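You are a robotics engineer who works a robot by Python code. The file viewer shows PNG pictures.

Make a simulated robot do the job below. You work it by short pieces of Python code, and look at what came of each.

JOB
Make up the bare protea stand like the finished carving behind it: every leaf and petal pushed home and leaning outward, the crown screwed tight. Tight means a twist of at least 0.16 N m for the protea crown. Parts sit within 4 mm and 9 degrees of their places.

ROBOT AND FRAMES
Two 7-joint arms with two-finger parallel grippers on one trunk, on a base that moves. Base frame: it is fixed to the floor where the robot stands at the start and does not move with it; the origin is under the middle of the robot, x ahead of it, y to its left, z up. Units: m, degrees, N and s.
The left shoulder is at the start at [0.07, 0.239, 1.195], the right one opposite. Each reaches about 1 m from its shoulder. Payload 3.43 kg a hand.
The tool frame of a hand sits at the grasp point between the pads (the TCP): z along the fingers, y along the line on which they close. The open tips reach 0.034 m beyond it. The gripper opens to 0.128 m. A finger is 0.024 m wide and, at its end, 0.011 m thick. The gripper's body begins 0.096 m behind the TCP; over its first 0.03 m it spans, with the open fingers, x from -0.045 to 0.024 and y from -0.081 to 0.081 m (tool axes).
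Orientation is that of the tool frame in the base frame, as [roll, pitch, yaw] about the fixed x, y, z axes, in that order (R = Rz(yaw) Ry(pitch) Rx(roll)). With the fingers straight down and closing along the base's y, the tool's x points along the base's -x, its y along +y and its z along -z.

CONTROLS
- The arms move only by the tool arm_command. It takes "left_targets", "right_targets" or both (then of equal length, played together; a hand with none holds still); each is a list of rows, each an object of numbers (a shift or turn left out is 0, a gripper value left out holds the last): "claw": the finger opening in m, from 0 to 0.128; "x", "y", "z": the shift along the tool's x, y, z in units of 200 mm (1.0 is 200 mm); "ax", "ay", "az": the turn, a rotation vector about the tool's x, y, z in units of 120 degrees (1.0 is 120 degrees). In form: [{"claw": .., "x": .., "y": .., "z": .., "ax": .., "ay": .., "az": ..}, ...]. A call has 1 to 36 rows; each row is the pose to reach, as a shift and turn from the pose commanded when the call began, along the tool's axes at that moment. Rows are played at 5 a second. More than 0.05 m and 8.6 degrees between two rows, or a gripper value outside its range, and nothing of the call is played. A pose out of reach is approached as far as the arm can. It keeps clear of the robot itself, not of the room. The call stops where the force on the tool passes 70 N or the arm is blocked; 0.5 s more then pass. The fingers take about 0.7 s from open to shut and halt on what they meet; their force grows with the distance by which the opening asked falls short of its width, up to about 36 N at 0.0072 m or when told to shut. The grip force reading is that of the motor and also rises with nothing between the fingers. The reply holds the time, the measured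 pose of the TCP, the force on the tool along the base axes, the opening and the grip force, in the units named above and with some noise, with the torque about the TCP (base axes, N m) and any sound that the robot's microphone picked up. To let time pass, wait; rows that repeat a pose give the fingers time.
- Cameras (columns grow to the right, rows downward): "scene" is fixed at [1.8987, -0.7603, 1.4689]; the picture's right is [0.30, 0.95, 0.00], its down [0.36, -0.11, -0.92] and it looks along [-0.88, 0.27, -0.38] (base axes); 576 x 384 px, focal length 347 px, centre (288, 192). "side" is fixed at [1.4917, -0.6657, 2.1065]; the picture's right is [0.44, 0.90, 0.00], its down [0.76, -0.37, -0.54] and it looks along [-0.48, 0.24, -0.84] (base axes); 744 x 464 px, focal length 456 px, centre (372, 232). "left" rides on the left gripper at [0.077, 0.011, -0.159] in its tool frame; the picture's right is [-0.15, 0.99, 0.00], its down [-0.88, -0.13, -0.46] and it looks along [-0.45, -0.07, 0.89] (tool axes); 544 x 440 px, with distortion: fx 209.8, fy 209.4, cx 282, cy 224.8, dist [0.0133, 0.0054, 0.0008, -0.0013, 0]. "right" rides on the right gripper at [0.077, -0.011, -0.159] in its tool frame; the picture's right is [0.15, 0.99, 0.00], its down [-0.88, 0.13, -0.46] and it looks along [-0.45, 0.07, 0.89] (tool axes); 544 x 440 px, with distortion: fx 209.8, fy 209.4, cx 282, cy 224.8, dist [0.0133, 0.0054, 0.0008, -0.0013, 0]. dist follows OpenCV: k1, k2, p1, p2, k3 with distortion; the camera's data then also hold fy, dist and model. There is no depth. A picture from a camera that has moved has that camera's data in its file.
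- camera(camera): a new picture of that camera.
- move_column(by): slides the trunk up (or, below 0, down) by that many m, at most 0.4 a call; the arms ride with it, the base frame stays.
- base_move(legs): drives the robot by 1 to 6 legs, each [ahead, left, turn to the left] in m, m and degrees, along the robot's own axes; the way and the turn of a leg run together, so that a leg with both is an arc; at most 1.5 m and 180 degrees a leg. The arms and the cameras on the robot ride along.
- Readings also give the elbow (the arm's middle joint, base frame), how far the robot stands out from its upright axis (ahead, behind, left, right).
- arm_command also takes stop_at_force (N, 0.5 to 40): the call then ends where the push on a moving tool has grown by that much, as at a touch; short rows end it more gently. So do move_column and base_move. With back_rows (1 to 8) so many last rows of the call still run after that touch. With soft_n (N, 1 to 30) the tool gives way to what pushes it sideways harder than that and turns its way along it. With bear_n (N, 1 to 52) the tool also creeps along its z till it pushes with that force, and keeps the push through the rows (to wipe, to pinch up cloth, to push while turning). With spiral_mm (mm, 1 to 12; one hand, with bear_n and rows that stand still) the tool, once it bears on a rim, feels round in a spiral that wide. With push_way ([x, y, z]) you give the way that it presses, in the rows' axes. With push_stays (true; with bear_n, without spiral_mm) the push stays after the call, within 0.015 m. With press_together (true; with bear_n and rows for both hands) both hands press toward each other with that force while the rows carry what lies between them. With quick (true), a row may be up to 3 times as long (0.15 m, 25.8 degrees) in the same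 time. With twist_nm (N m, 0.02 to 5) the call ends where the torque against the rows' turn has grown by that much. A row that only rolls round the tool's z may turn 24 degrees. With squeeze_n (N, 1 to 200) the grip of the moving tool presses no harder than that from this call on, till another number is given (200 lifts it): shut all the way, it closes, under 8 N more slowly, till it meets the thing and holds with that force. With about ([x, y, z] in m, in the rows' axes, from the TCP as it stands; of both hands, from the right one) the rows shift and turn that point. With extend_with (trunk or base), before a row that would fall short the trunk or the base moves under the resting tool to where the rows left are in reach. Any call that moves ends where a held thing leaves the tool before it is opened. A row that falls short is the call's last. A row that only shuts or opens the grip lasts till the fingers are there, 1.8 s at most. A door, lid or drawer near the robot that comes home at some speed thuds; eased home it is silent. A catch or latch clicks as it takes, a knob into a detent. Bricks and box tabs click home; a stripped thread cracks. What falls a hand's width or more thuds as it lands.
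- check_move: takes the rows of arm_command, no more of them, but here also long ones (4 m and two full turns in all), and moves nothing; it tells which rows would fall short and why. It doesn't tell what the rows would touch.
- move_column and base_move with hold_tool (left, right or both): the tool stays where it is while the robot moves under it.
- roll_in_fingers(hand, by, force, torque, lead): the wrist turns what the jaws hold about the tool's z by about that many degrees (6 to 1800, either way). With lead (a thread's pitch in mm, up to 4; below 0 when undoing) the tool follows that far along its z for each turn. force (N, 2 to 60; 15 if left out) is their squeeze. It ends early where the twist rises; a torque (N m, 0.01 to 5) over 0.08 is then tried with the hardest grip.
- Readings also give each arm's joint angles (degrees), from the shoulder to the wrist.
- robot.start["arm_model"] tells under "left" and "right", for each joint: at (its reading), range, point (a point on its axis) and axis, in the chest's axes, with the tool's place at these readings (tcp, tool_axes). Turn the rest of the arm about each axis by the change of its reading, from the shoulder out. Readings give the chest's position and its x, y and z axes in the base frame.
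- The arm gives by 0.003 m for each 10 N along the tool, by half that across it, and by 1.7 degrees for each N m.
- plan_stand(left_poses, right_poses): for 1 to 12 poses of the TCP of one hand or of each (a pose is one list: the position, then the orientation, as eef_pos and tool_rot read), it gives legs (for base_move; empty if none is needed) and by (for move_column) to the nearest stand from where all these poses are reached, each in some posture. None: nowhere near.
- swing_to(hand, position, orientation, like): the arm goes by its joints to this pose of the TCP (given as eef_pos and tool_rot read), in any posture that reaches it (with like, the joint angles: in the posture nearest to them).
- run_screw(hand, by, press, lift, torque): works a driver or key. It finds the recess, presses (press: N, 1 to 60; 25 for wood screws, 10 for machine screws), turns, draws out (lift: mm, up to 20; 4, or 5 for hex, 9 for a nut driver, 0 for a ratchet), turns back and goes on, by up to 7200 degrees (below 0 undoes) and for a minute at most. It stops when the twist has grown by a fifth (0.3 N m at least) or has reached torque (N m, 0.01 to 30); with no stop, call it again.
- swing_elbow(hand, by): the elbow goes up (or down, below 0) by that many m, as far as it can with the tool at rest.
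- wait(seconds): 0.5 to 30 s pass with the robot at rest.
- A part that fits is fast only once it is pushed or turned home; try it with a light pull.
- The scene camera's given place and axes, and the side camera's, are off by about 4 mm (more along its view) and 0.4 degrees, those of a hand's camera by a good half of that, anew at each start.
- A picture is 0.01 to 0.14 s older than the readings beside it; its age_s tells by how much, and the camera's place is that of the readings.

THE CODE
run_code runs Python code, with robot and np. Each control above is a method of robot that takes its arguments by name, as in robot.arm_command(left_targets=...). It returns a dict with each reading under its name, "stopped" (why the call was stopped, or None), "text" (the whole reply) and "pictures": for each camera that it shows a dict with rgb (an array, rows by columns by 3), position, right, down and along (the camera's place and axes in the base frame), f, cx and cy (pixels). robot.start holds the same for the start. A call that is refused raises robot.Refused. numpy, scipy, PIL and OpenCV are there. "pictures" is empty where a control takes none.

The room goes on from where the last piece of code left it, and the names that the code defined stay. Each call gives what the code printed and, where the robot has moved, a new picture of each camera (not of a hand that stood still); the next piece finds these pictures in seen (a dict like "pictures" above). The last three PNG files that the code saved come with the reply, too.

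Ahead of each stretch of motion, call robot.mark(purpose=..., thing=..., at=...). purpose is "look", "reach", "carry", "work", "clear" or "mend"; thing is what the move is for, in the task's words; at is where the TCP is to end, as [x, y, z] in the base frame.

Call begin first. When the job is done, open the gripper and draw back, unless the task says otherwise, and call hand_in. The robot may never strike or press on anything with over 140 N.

Request:
begin()

```text
The code runs in /workdir/runs/start0.
time: 0.0
left_eef_pos: [0.5295, 0.1598, 1.2368]
left_tool_rot: [180.0, -0.1, 180.0]
left_force: [0.1, -0.7, -1.1]
left_wrist_torque: [0.02, 0.0, 0.0]
left_grip_width: 0.128
left_grasp_force: 0.2
left_joint angles: [123.6, 34.5, -92.8, 101.4, -59.6, 100.1, -111.0]
left_elbow: [0.3771, 0.4563, 1.4014]
right_eef_pos: [0.3916, -0.204, 1.246]
right_tool_rot: [179.9, -0.1, 180.0]
right_force: [1.0, -0.1, -1.3]
right_wrist_torque: [-0.02, -0.03, 0.05]
right_grip_width: 0.1282
right_grasp_force: 0.0
right_joint angles: [109.6, 41.4, -59.9, 122.8, -51.1, 115.0, -85.6]
right_elbow: [0.3829, -0.5025, 1.3214]
trunk travel left (down, up): [-0.675, 0.265]
robot x, y, heading: [-0.0004, -0.0047, -0.0]
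stands out: [0.58, 0.299, 0.526, 0.584]
chest position: [0.0045, -0.0003, 1.1949]
chest axes: [[1.0, 0.0, -0.0038], [0.0, 1.0, 0.0002], [0.0038, -0.0002, 1.0]]
at 0 s; pictures: scene, right, left, side
```

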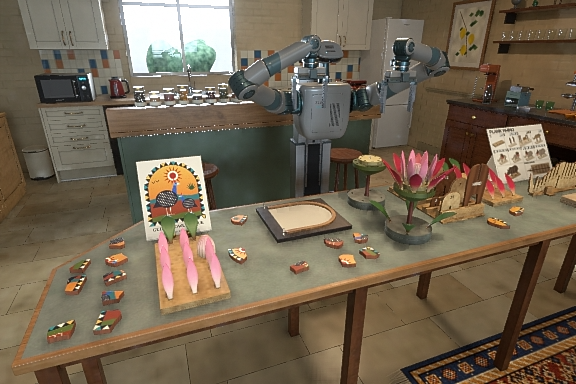

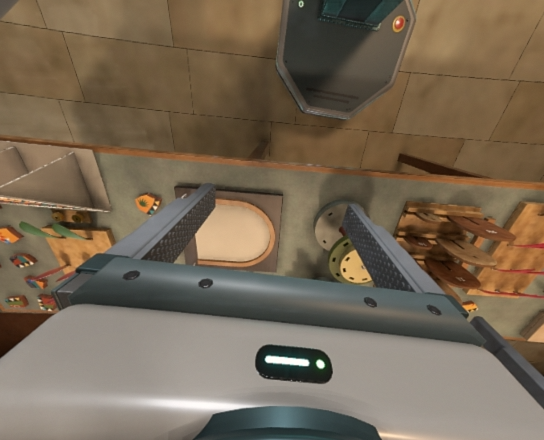

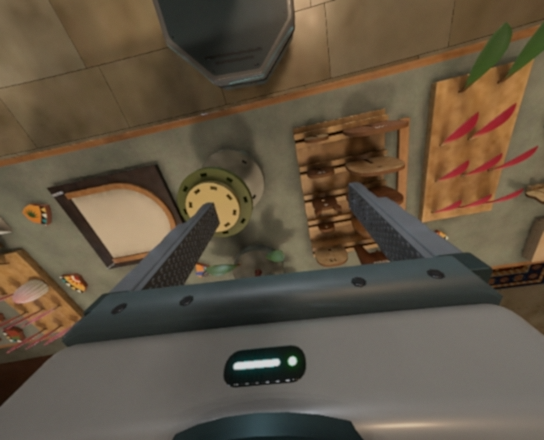

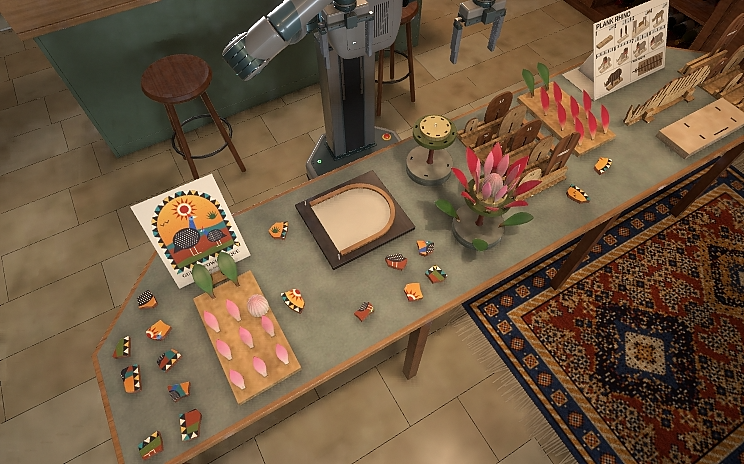

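```python
from PIL import Image
import cv2, json
print(robot.start.keys())
P=robot.start['pictures']
for k,v in P.items():
    print(k,{a:(b if a!='rgb' else b.shape) for a,b in v.items()})
def crop(p,box,s=4,name='c.png'):
    im=Image.fromarray(p['rgb'] if isinstance(p,dict) else p).crop(box)
    im=im.resize((int(im.width*s),int(im.height*s)),Image.BICUBIC); im.save(name); return im
crop(P['side'],(390,40,640,270),5,'a.png')
crop(P['side'],(170,230,330,410),6,'b.png')
crop(P['scene'],(330,130,530,260),6,'c.png')
print(robot.start['arm_model'])
```

```text
dict_keys(['stopped', 'text', 'time', 'left_eef_pos', 'left_tool_rot', 'left_force', 'left_wrist_torque', 'left_grip_width', 'left_grasp_force', 'left_joint angles', 'left_elbow', 'right_eef_pos', 'right_tool_rot', 'right_force', 'right_wrist_torque', 'right_grip_width', 'right_grasp_force', 'right_joint angles', 'right_elbow', 'trunk travel left (down, up)', 'robot x, y, heading', 'stands out', 'chest position', 'chest axes', 'pictures', 'arm_model'])
scene {'position': array([ 1.8987, -0.7603,  1.4689]), 'right': array([0.2973, 0.9548, 0.    ]), 'down': array([ 0.365 , -0.1136, -0.9241]), 'along': array([-0.8823,  0.2747, -0.3822]), 'f': 347.1, 'cx': 288.0, 'cy': 192.0, 'age_s': 0.038, 'rgb': (384, 576, 3)}
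right {'position': array([ 0.3159, -0.2153,  1.4072]), 'right': array([-1.454e-01,  9.894e-01,  7.000e-04]), 'down': array([0.881 , 0.1292, 0.4552]), 'along': array([ 0.4502,  0.0668, -0.8905]), 'f': 209.8, 'cx': 282.0, 'cy': 224.8, 'fy': 209.4, 'dist': array([ 0.0133,  0.0054,  0.0008, -0.0013,  0.    ]), 'model': 'radial', 'age_s': 0.026, 'rgb': (440, 544, 3)}
left {'position': array([0.4537, 0.1693, 1.3953]), 'right': array([1.477e-01, 9.890e-01, 2.000e-04]), 'down': array([ 0.881 , -0.1317,  0.4543]), 'along': array([ 0.4493, -0.0671, -0.8909]), 'f': 209.8, 'cx': 282.0, 'cy': 224.8, 'fy': 209.4, 'dist': array([ 0.0133,  0.0054,  0.0008, -0.0013,  0.    ]), 'model': 'radial', 'age_s': 0.021, 'rgb': (440, 544, 3)}
side {'position': array([ 1.4917, -0.6657,  2.1065]), 'right': array([0.4426, 0.8967, 0.    ]), 'down': array([ 0.7563, -0.3732, -0.5374]), 'along': array([-0.4819,  0.2378, -0.8433]), 'f': 455.8, 'cx': 372.0, 'cy': 232.0, 'age_s': 0.023, 'rgb': (464, 744, 3)}
{'left': {'at': [123.58, 34.53, -92.78, 101.44, -59.57, 100.14, -111.0], 'range': [[-66.0, 170.0], [-23.0, 147.0], [-147.0, 147.0], [2.0, 144.0], [-164.0, 164.0], [-115.0, 115.0], [-172.0, 172.0]], 'point': [[0.0655, 0.1635, 0.0006], [0.0655, 0.2397, 0.0006], [0.1535, 0.3126, 0.0594], [0.375, 0.4557, 0.2058], [0.438, 0.3696, 0.2415], [0.5186, 0.1593, 0.2823], [0.5189, 0.1592, 0.2273]], 'axis': [[0.0, -1.0, 0.0002], [-0.5563, 0.0002, 0.831], [-0.6846, -0.567, -0.4582], [0.5328, 0.0398, -0.8453], [-0.3519, 0.9188, -0.1785], [0.9334, 0.3587, 0.0061], [-0.0066, 0.0002, 1.0]], 'slides': [False, False, False, False, False, False, False], 'tcp': [0.5201, 0.1592, 0.0463], 'tool_axes': [[-1.0, -0.0004, -0.0066], [-0.0004, 1.0, -0.0002], [0.0066, -0.0002, -1.0]]}, 'right': {'at': [109.61, 41.42, -59.91, 122.79, -51.08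, 115.0, -85.56], 'range': [[-66.0, 170.0], [-23.0, 147.0], [-147.0, 147.0], [2.0, 144.0], [-164.0, 164.0], [-115.0, 115.0], [-172.0, 172.0]], 'point': [[0.0655, -0.163, 0.0006], [0.0655, -0.2392, 0.0007], [0.1561, -0.3242, 0.0334], [0.3797, -0.5014, 0.1314], [0.3978, -0.4107, 0.1956], [0.3812, -0.2038, 0.2922], [0.3815, -0.2039, 0.2372]], 'axis': [[0.0, -1.0, 0.0002], [0.3393, -0.0002, -0.9407], [0.7054, -0.6615, 0.2546], [-0.6056, -0.3759, 0.7014], [-0.0725, 0.9038, 0.4218], [-0.997, -0.077, -0.0063], [0.0064, -0.0005, -1.0]], 'slides': [False, False, False, False, False, False, False], 'tcp': [0.3827, -0.204, 0.0562], 'tool_axes': [[-1.0, 0.0003, -0.0064], [0.0003, 1.0, -0.0005], [0.0064, -0.0005, -1.0]]}}
at 0 s; pictures: a.png, b.png, c.png
```

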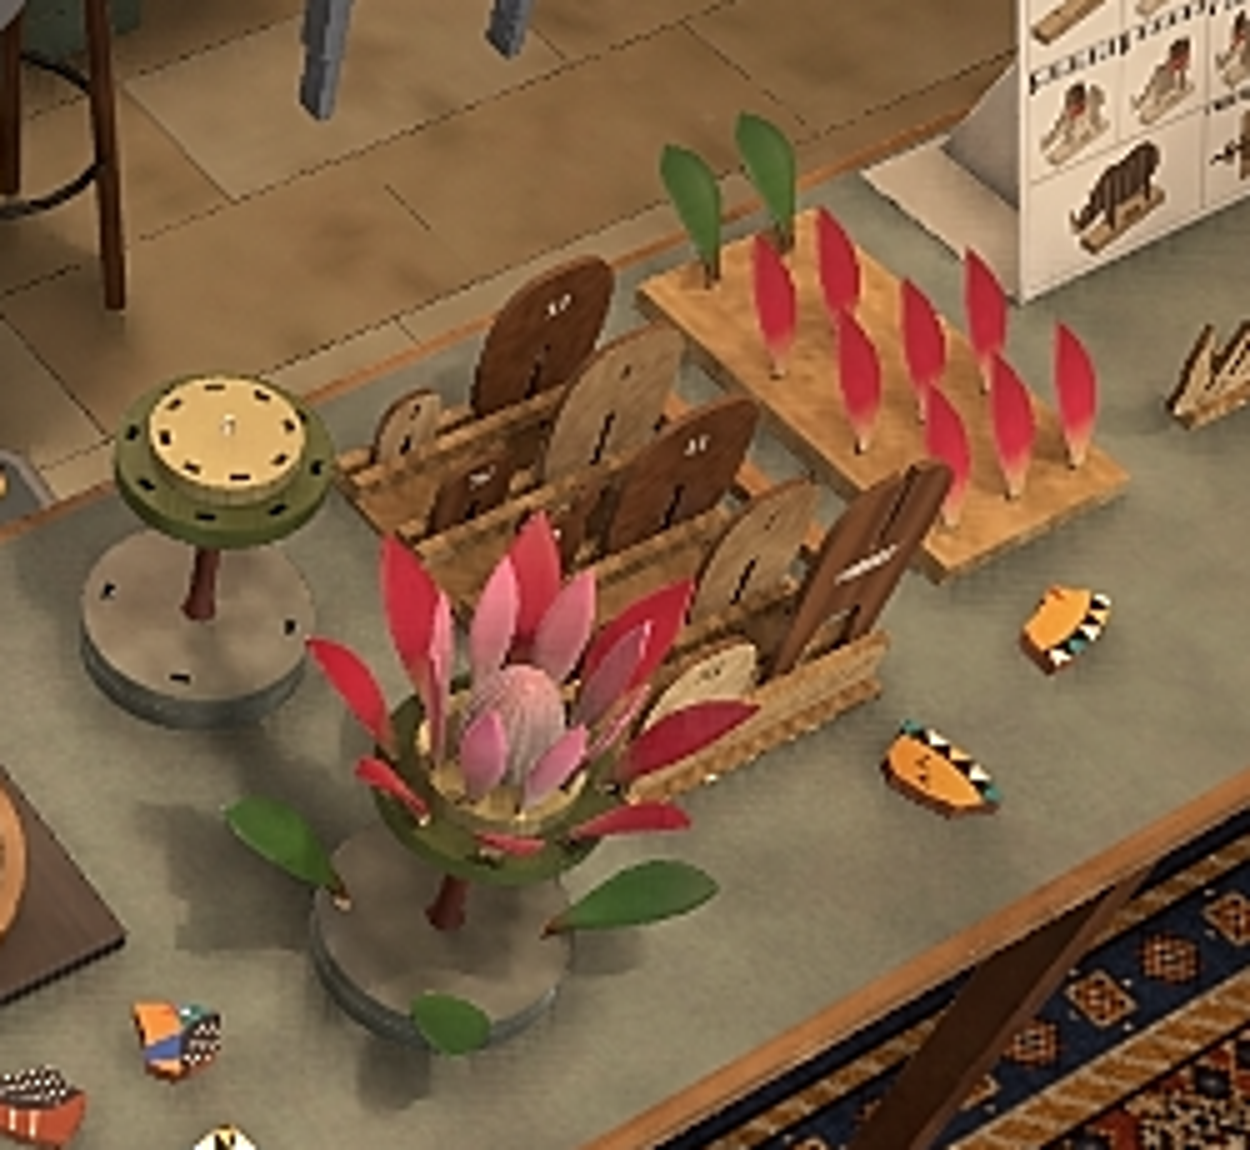

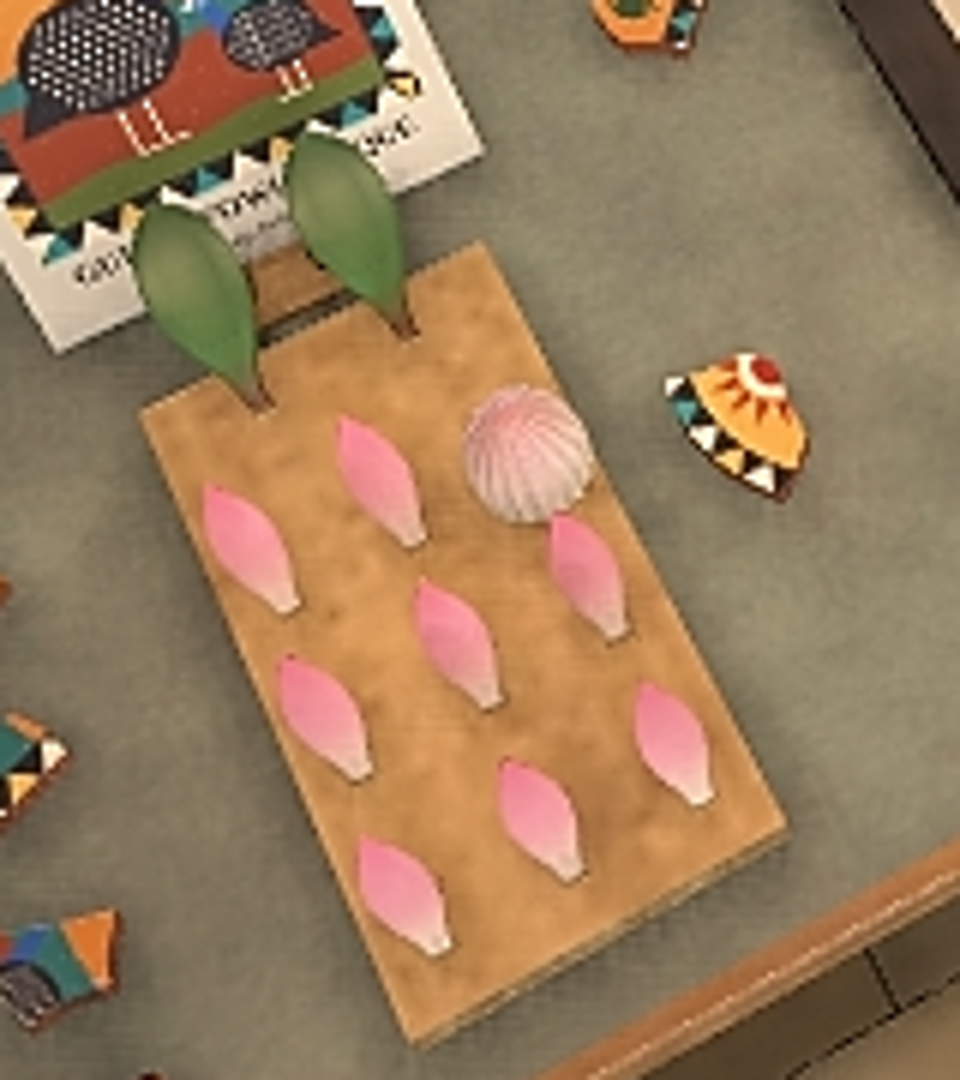

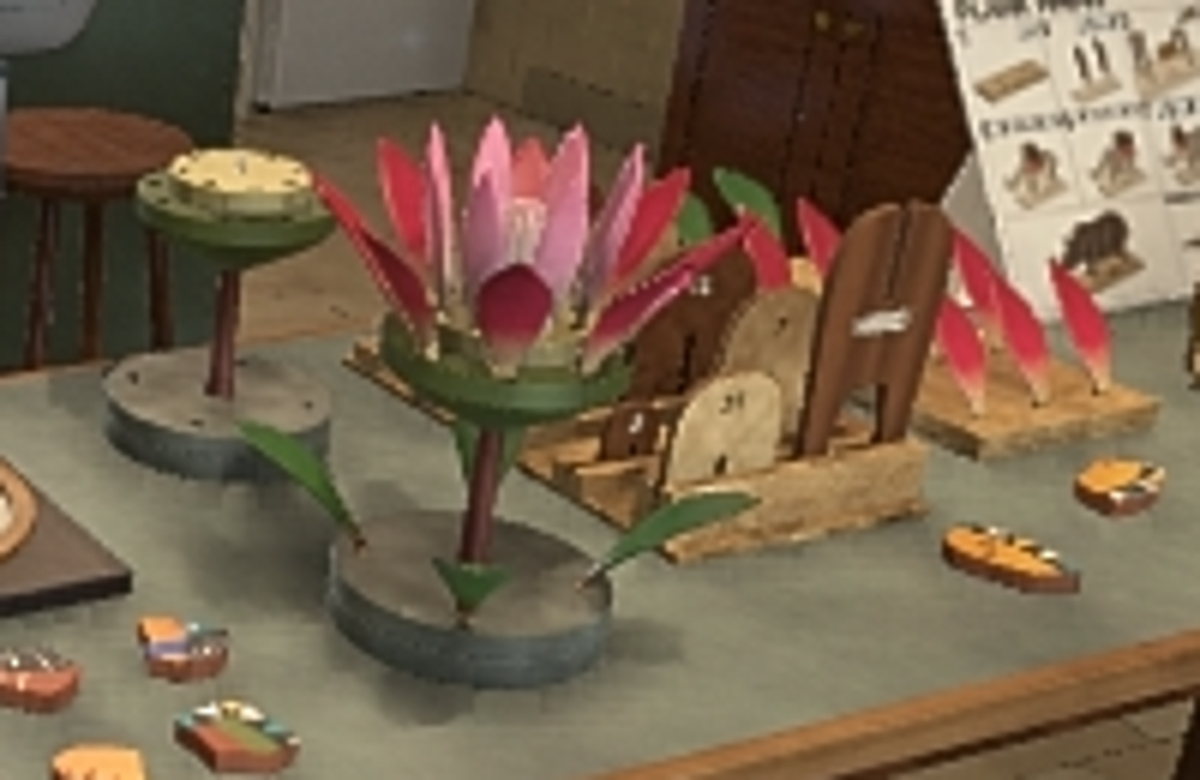

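```python
crop(P['left'],(160,130,320,300),7,'a.png')
crop(P['left'],(400,10,544,240),5,'b.png')
crop(P['scene'],(135,190,250,320),8,'c.png')
```

```text
at 0 s; pictures: a.png, b.png, c.png
```

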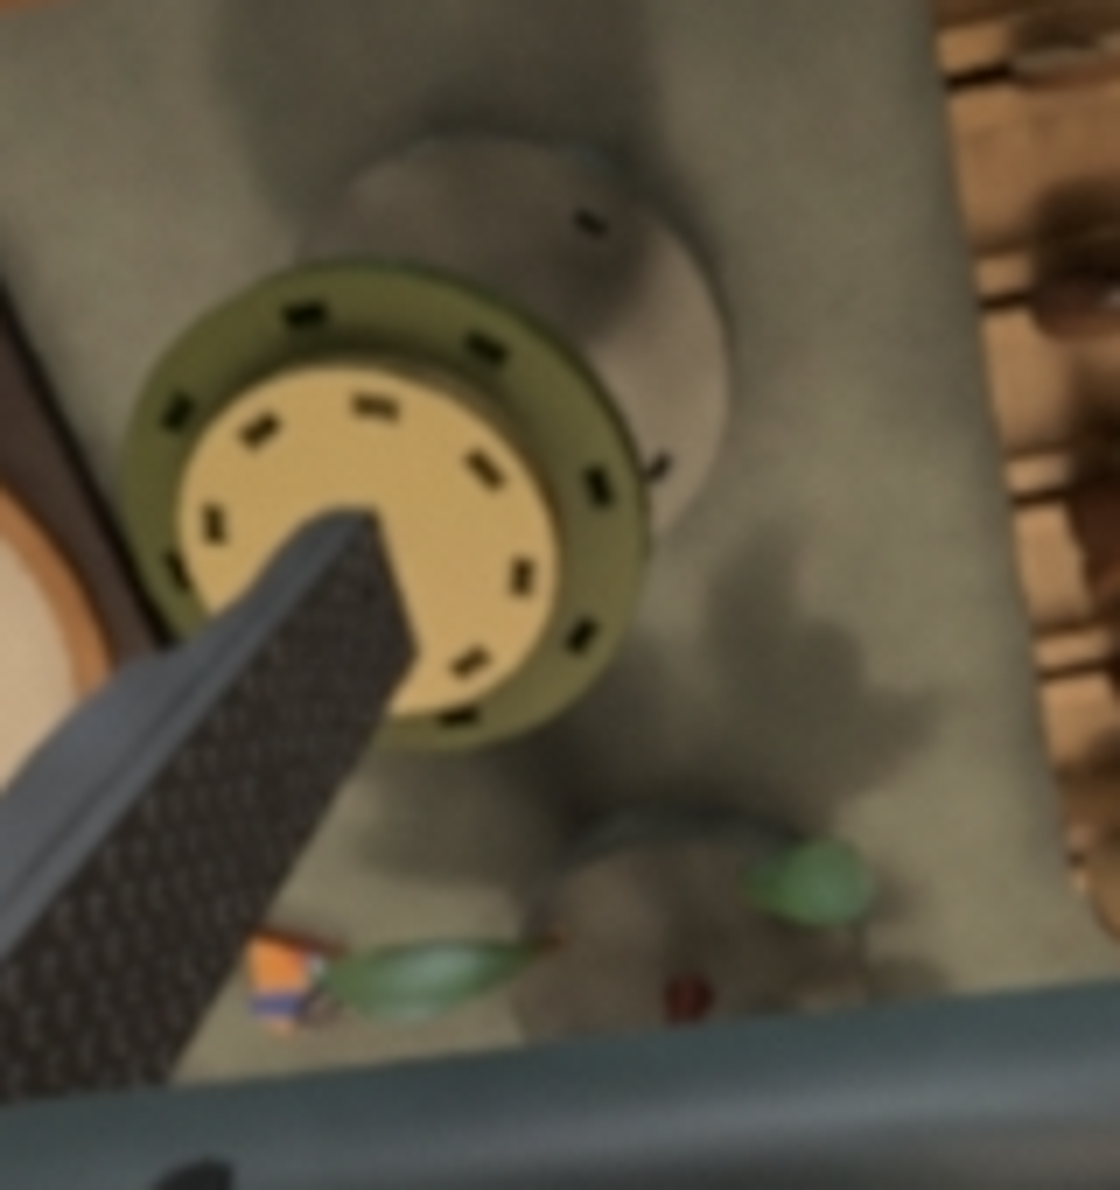

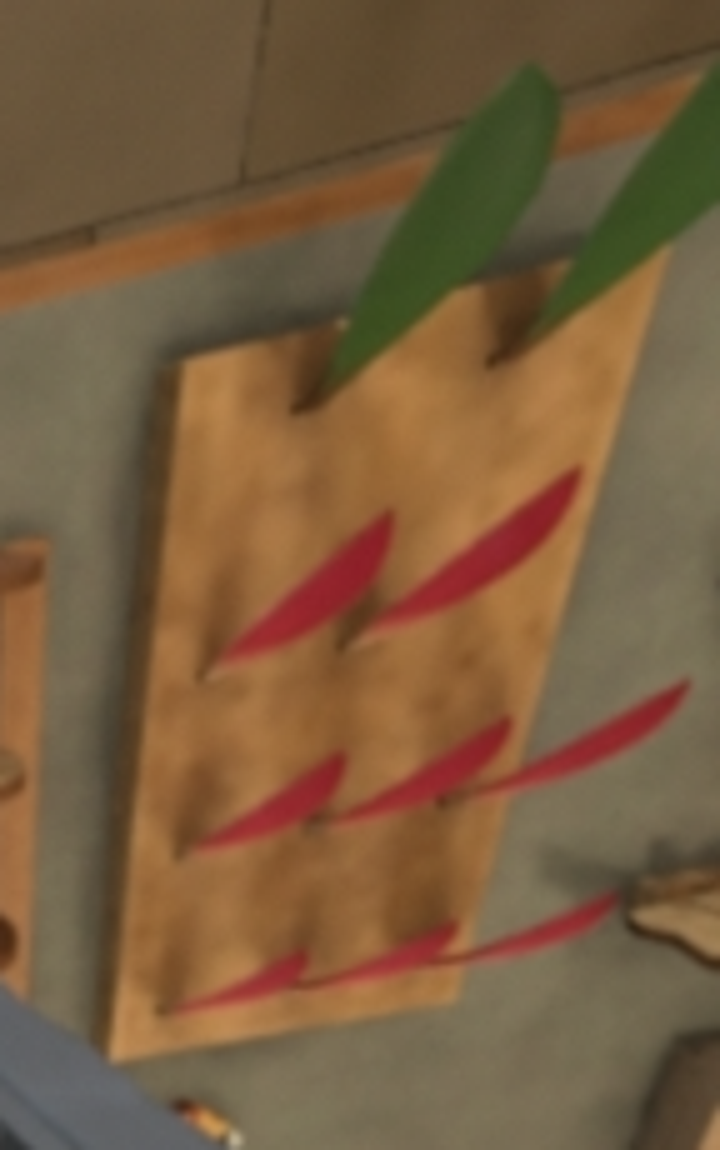

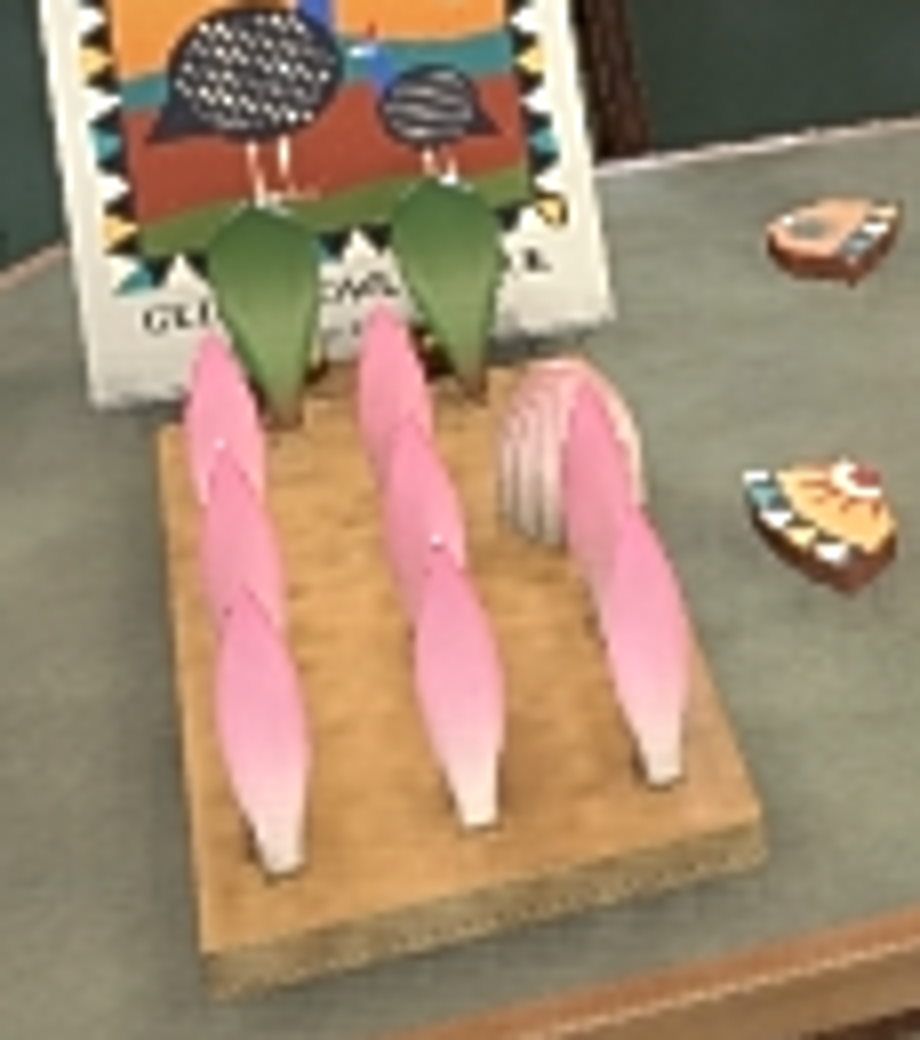

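```python
from scipy.spatial.transform import Rotation as Rot
from scipy.optimize import least_squares
from PIL import ImageDraw
np.set_printoptions(precision=4,suppress=True,linewidth=160)
def snap(cam,n=6):
    acc=None
    for i in range(n):
        r=robot.camera(camera=cam); p=r['pictures'][cam]
        acc=p['rgb'].astype(float) if acc is None else acc+p['rgb']
    q=dict(p); q['rgb']=(acc/n).round().astype(np.uint8); q['rd']=r
    return q
def camR(p):
    R=np.array([p['right'],p['down'],p['along']]); u,s,v=np.linalg.svd(R); return u@v
def proj(p,X):
    X=np.atleast_2d(X); c=(X-p['position'])@camR(p).T
    x=c[:,0]/c[:,2]; y=c[:,1]/c[:,2]
    if 'dist' in p:
        k1,k2,p1,p2,k3=p['dist']; r2=x*x+y*y; g=1+k1*r2+k2*r2*r2+k3*r2**3
        x,y=x*g+2*p1*x*y+p2*(r2+2*x*x), y*g+p1*(r2+2*y*y)+2*p2*x*y
    return np.c_[p['f']*x+p['cx'],p.get('fy',p['f'])*y+p['cy']]
def ray(p,uv):
    K=np.array([[p['f'],0,p['cx']],[0,p.get('fy',p['f']),p['cy']],[0,0,1]])
    d=np.array(p.get('dist',np.zeros(5)),float)
    xy=cv2.undistortPointsIter(np.array([[uv]],float),K,d,None,None,(3,50,1e-9))[0,0]
    v=camR(p).T@np.array([xy[0],xy[1],1]); return v/np.linalg.norm(v)
def onz(p,uv,z):
    v=ray(p,uv); return p['position']+v*(z-p['position'][2])/v[2]
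def tri(obs):
    A=np.zeros((3,3)); b=np.zeros(3)
    for p,uv in obs:
        v=ray(p,uv); M=np.eye(3)-np.outer(v,v); A+=M; b+=M@p['position']
    X=np.linalg.solve(A,b)
    return X,[np.round(proj(p,X)[0]-uv,1) for p,uv in obs]
def cropg(p,box,s=4,name='c.png',step=10,pts=None,gain=1.0):
    a=p['rgb']
    if gain!=1: a=(255*np.clip(a/255.*gain,0,1)).astype(np.uint8)
    im=Image.fromarray(a).crop(box); im=im.resize((int(im.width*s),int(im.height*s)),Image.BICUBIC)
    d=ImageDraw.Draw(im)
    if step:
        for u in range((box[0]//step+1)*step,box[2],step):
            X=(u-box[0]+.5)*s; d.line([(X,0),(X,8)],fill='yellow'); d.text((X+2,8),str(u),fill='yellow')
        for v in range((box[1]//step+1)*step,box[3],step):
            Y=(v-box[1]+.5)*s; d.line([(0,Y),(8,Y)],fill='yellow'); d.text((10,Y-5),str(v),fill='yellow')
    if pts is not None:
        for u,v in pts:
            X=(u-box[0]+.5)*s; Y=(v-box[1]+.5)*s; d.ellipse([X-2,Y-2,X+2,Y+2],fill='cyan')
    im.save(name); return im
S0={c:snap(c,10) for c in ['scene','side','left','right']}
print(S0['left']['rd']['time'])
cropg(S0['side'],(395,105,475,195),13,'a.png')
cropg(S0['scene'],(338,145,398,215),16,'b.png')
cropg(S0['right'],(300,190,390,300),10,'c.png',gain=1.3)
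```

```text
Traceback (most recent call last):
  File "code3", line 50, in <module>
    print(S0['left']['rd']['time'])
          ~~~~~~~~~~~~~~~~^^^^^^^^
KeyError: 'time'
at 0 s; pictures: none, as the robot has not moved
```

```python
print(S0['left']['rd'].keys())
cropg(S0['side'],(395,105,475,195),13,'a.png')
cropg(S0['scene'],(338,145,398,215),16,'b.png')
cropg(S0['right'],(300,190,390,300),10,'c.png',gain=1.3)
```

```text
dict_keys(['stopped', 'text', 'taken', 'pictures'])
at 0 s; pictures: a.png, b.png, c.png
```

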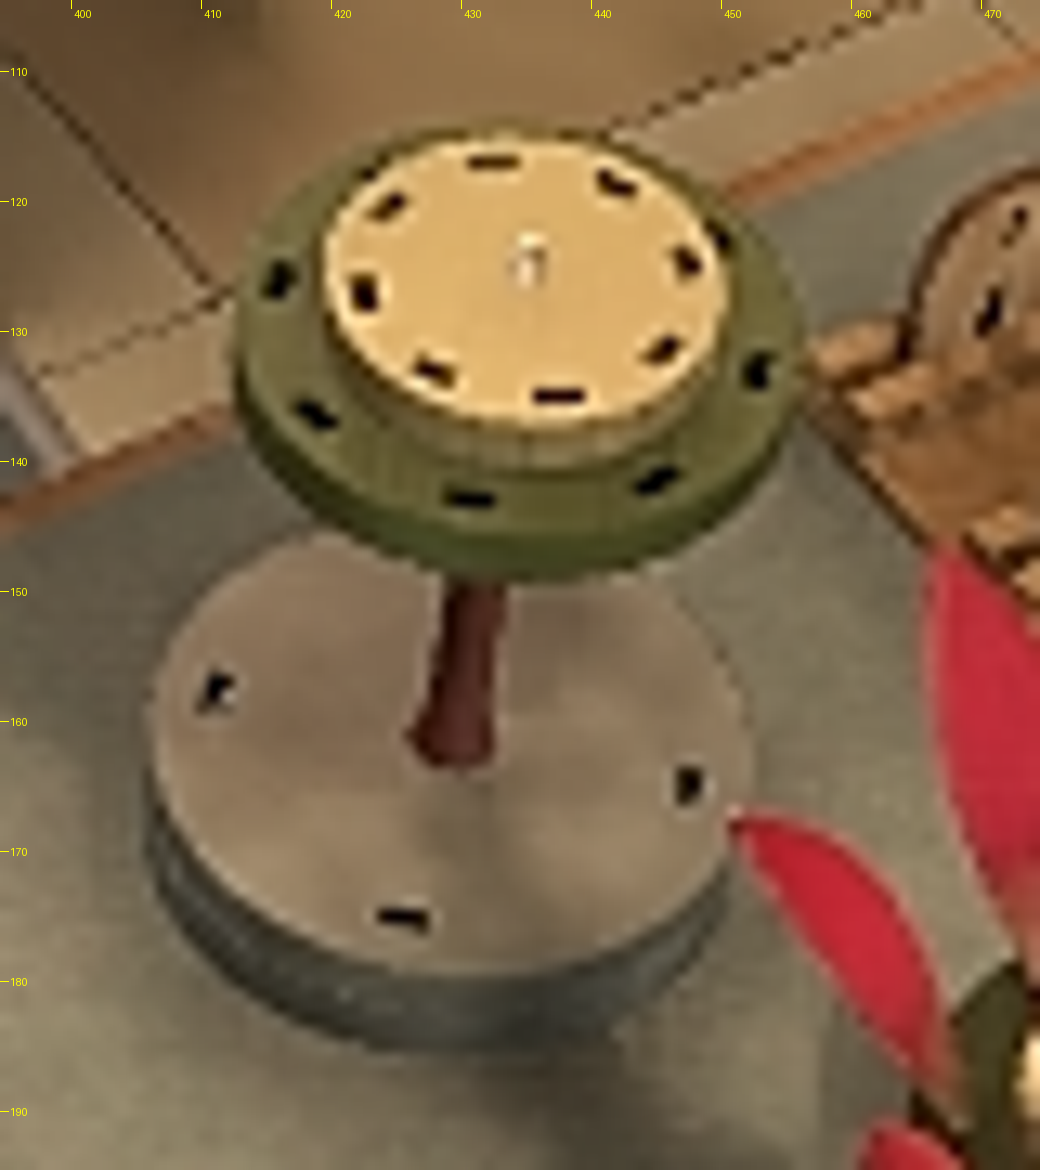

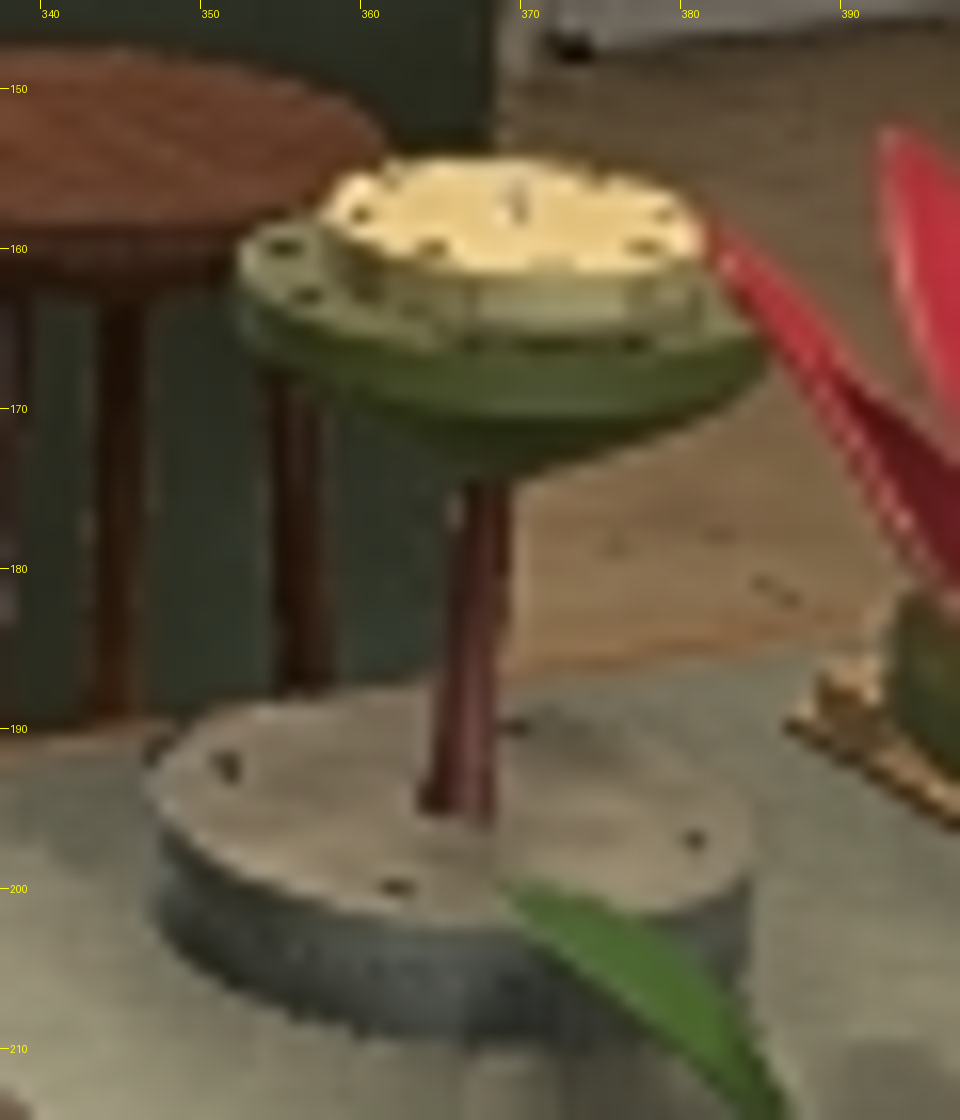

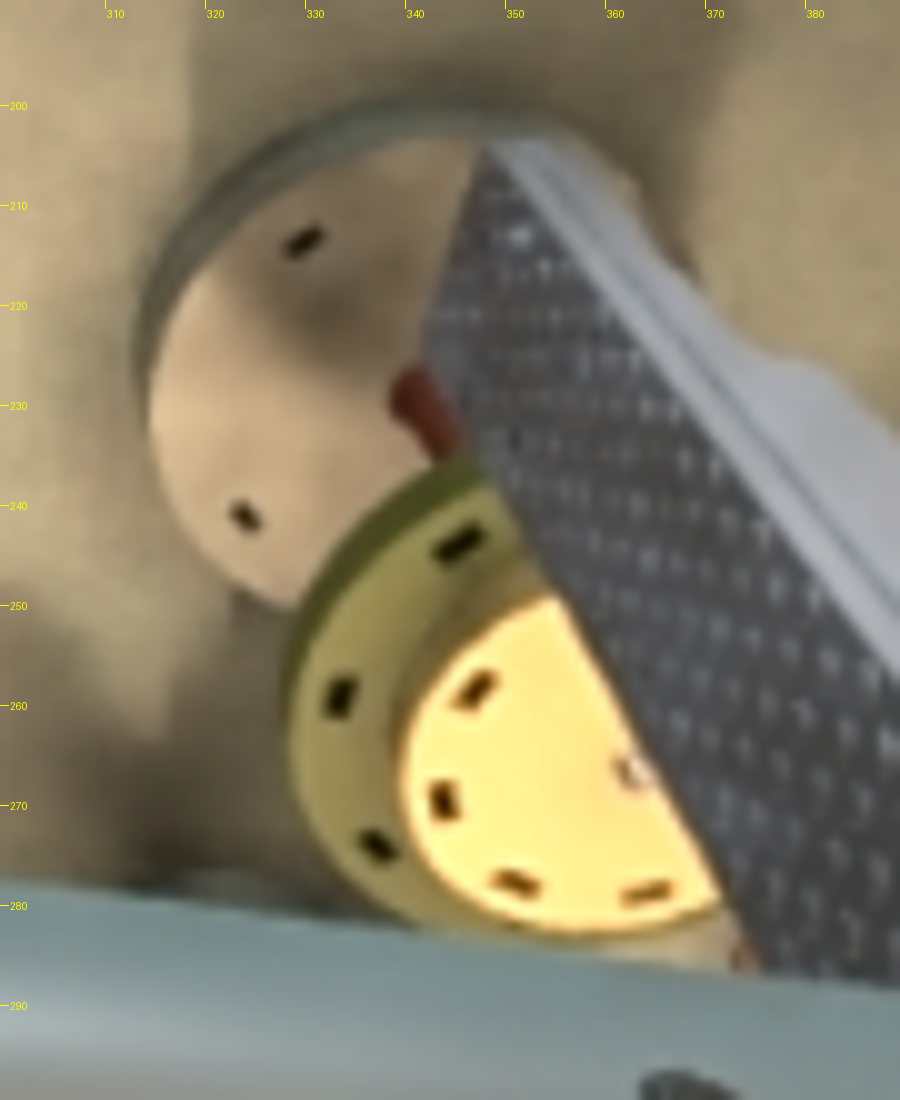

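```python
def uncrop(pts,box,s): return [np.array([box[0]+x/s-.5,box[1]+y/s-.5]) for x,y in pts]
def blob(p,uv,r=3):
    g=p['rgb'].astype(float).sum(2)
    u,v=uv
    for it in range(3):
        ui,vi=int(round(u)),int(round(v)); sub=g[vi-r:vi+r+1,ui-r:ui+r+1]
        bg=np.percentile(sub,70); mn=sub.min(); w=np.clip(bg-sub-0.3*(bg-mn),0,None)
        V,U=np.mgrid[vi-r:vi+r+1,ui-r:ui+r+1]; u=(w*U).sum()/w.sum(); v=(w*V).sum()/w.sum()
    return np.array([u,v])
obs0={}
obs0['side']=dict(i=uncrop([(492,162),(616,183),(686,261),(661,350),(558,396),(433,372),(364,293),(386,206)],(395,105),13),
  o=uncrop([(278,279),(316,414),(469,498),(656,480),(758,371)],(395,105),13), l=uncrop([(216,691),(403,917),(688,785)],(395,105),13))
obs0['scene']=dict(i=uncrop([(360,214),(430,248),(645,246),(665,215)],(338,145),16),o=uncrop([(284,246),(307,294)],(338,145),16),l=uncrop([(227,766),(397,887),(695,839),(514,728)],(338,145),16))
obs0['right']=dict(i=uncrop([(476,690),(444,801),(517,883),(647,893)],(300,190),10),o=uncrop([(458,544),(341,697),(378,846)],(300,190),10),l=uncrop([(304,241),(245,517)],(300,190),10))
obs0['left']=dict(i=uncrop([(213,524),(260,430),(375,406),(484,469),(521,576),(469,662)],(160,130),7),o=uncrop([(177,413),(305,315),(487,349),(598,486),(581,637)],(160,130),7),l=uncrop([(590,222),(657,466)],(160,130),7))
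for c in ['side','scene']:
    S0[c]['cx']-=.5; S0[c]['cy']-=.5
X,e=tri([(S0['side'],uncrop([(528,272)],(395,105),13)[0]),(S0['scene'],uncrop([(515,215)],(338,145),16)[0]),(S0['right'],uncrop([(630,768)],(300,190),10)[0])]);print(X,e)
X,e=tri([(S0['side'],uncrop([(453,745)],(395,105),13)[0]),(S0['scene'],uncrop([(457,805)],(338,145),16)[0]),(S0['right'],uncrop([(415,392)],(300,190),10)[0])]);print(X,e)
for c in obs0:
    for k,z in zip('iol',(0.915,0.9,0.78)):
        print(c,k,[np.round(onz(S0[c],uv,z)[:2],3) for uv in obs0[c][k]])
```

```text
[0.5936 0.0186 1.0183] [array([1.5, 0.7]), array([-1.9,  0.1]), array([1.8, 0.7])]
[0.5932 0.0165 0.8391] [array([0.8, 0.4]), array([-2.1,  0.4]), array([2.2, 1.2])]
side i [array([0.461, 0.094]), array([0.484, 0.121]), array([0.519, 0.122]), array([0.545, 0.098]), array([0.548, 0.064]), array([0.524, 0.037]), array([0.49 , 0.035]), array([0.463, 0.058])]
side o [array([0.461, 0.025]), array([0.512, 0.009]), array([0.558, 0.031]), array([0.575, 0.081]), array([0.552, 0.128])]
side l [array([ 0.499, -0.006]), array([0.598, 0.001]), array([0.592, 0.1  ])]
scene i [array([0.28 , 0.158]), array([0.321, 0.161]), array([0.341, 0.231]), array([0.312, 0.256])]
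scene o [array([0.262, 0.14 ]), array([0.313, 0.122])]
scene l [array([0.418, 0.048]), array([0.521, 0.053]), array([0.515, 0.16 ]), array([0.417, 0.152])]
right i [array([0.645, 0.022]), array([0.685, 0.024]), array([0.713, 0.055]), array([0.71 , 0.095])]
right o [array([0.607, 0.01 ]), array([ 0.664, -0.009]), array([0.717, 0.016])]
right l [array([ 0.57 , -0.019]), array([ 0.676, -0.014])]
left i [array([ 0.607, -0.08 ]), array([ 0.577, -0.053]), array([ 0.574, -0.012]), array([0.601, 0.018]), array([0.642, 0.02 ]), array([ 0.673, -0.007])]
left o [array([ 0.571, -0.086]), array([ 0.544, -0.032]), array([0.564, 0.025]), array([0.618, 0.051]), array([0.676, 0.032])]
left l [array([0.547, 0.046]), array([0.653, 0.051])]
at 0 s; pictures: none, as the robot has not moved
```

```python
def standpts(s):
    cx,cy,ph,r1,z1,r2,z2,r3,z3,ph2,ph3=s
    def ring(r,z,a): a=np.radians(a); return np.c_[cx+r*np.cos(a),cy+r*np.sin(a),np.full(len(a),z)]
    return dict(i=ring(r1,z1,ph+45*np.arange(8)),o=ring(r2,z2,ph2+45*np.arange(8)),l=ring(r3,z3,ph3+90*np.arange(4)))
def adj(p,d):
    q=dict(p); R=camR(p)@Rot.from_rotvec(d[3:6]).as_matrix().T
    q['position']=p['position']+d[:3]; q['right'],q['down'],q['along']=R; return q
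s=np.array([.593,.018,25,.042,1.012,.056,0.995,.07,.835,2,48])
for c in obs0:
    for k in 'iol':
        obs0[c][k]=[blob(S0[c],uv,2) for uv in obs0[c][k]]
cams=list(obs0)
def res(x,show=False):
    sp=standpts(x[:11]); r=[]
    for j,c in enumerate(cams):
        d=x[11+6*j:17+6*j]; p=adj(S0[c],d)
        for k in 'iol':
            U=proj(p,sp[k])
            for uv in obs0[c][k]:
                e=U-uv; m=np.argmin((e**2).sum(1)); r+=list(e[m]/0.3)
                if show: print(c,k,m,e[m].round(2))
        f=1 if c in('side','scene') else .55
        r+=list(d[:3]/(.003*f))+list(d[3:]/np.radians(.3*f))
    return np.array(r)
x0=np.r_[s,np.zeros(24)]
o=least_squares(res,x0,loss='soft_l1'); res(o.x,True); print(o.x[:11]); print(o.x[11:].reshape(4,6)*[1e3,1e3,1e3,57.3,57.3,57.3])
stand=o.x[:11].copy()
C0={c:adj(S0[c],o.x[11+6*j:17+6*j]) for j,c in enumerate(cams)}
print(np.sqrt(np.diag(np.linalg.inv(o.jac.T@o.jac)))[:11])
```

```text
side i 3 [0.25 0.38]
side i 2 [-0.39  0.83]
side i 1 [ 0.07 -0.06]
side i 0 [-0.38 -0.54]
side i 7 [-0.19 -0.04]
side i 6 [ 0.06 -0.06]
side i 5 [ 0.11 -0.2 ]
side i 4 [0.55 0.85]
side o 5 [-0.13 -0.07]
side o 6 [-0.36 -0.03]
side o 7 [0.06 0.06]
side o 0 [0.07 0.1 ]
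side o 1 [0.18 0.  ]
side l 2 [-0.04 -0.35]
side l 3 [-0.21 -0.08]
side l 0 [0.35 0.03]
scene i 5 [-0.4  -1.69]
scene i 6 [ 0.28 -1.25]
scene i 0 [-1.18 -1.33]
scene i 1 [-1.71  4.51]
scene o 5 [2.55 1.58]
scene o 6 [ 0.42 -1.36]
scene l 2 [-0.49  0.91]
scene l 3 [ 0.44 -1.16]
scene l 0 [-0.29  1.23]
scene l 1 [0.57 0.93]
right i 5 [-0.32 -0.11]
right i 6 [-0.06  0.04]
right i 7 [-0.03  0.07]
right i 0 [ 0.16 -0.01]
right o 5 [-0.13 -0.18]
right o 6 [ 0.   -0.22]
right o 7 [0.13 0.03]
right l 2 [0.25 0.1 ]
right l 3 [-0.01  0.35]
left i 5 [-0.07 -0.04]
left i 4 [-0.15  0.05]
left i 3 [ 0.1  -0.09]
left i 2 [ 0.27 -0.01]
left i 1 [ 0.19 -0.  ]
left i 0 [0.33 0.03]
left o 5 [-0.12 -0.07]
left o 4 [-0.03  0.09]
left o 3 [-0.12 -0.06]
left o 2 [-0.17  0.12]
left o 1 [-0.11  0.  ]
left l 1 [-0.14  0.22]
left l 0 [ 0.76 -0.17]
[ 0.5914  0.013  26.2321  0.0426  1.0147  0.063   0.9979  0.0682  0.8397  3.4356 47.8592]
[[-0.1993 -0.2003 -0.8677 -0.1697 -0.0149 -0.1397]
 [-0.7618 -0.7707  1.7169 -0.0811  0.0616  0.3807]
 [-0.4577 -0.594  -0.8631  0.0143 -0.0233  0.0083]
 [ 0.8065  0.9841  0.6028  0.0544 -0.0663  0.1038]]
[0.0019 0.0017 0.3398 0.0003 0.0025 0.0004 0.0026 0.0006 0.0033 0.2716 0.4854]
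at 0 s; pictures: none, as the robot has not moved
```

```python
cropg(S0['side'],(425,135,545,260),9,'a.png')
cropg(S0['scene'],(360,140,470,250),10,'b.png')
cropg(S0['side'],(505,55,625,165),9,'c.png')
```

```text
at 0 s; pictures: a.png, b.png, c.png
```

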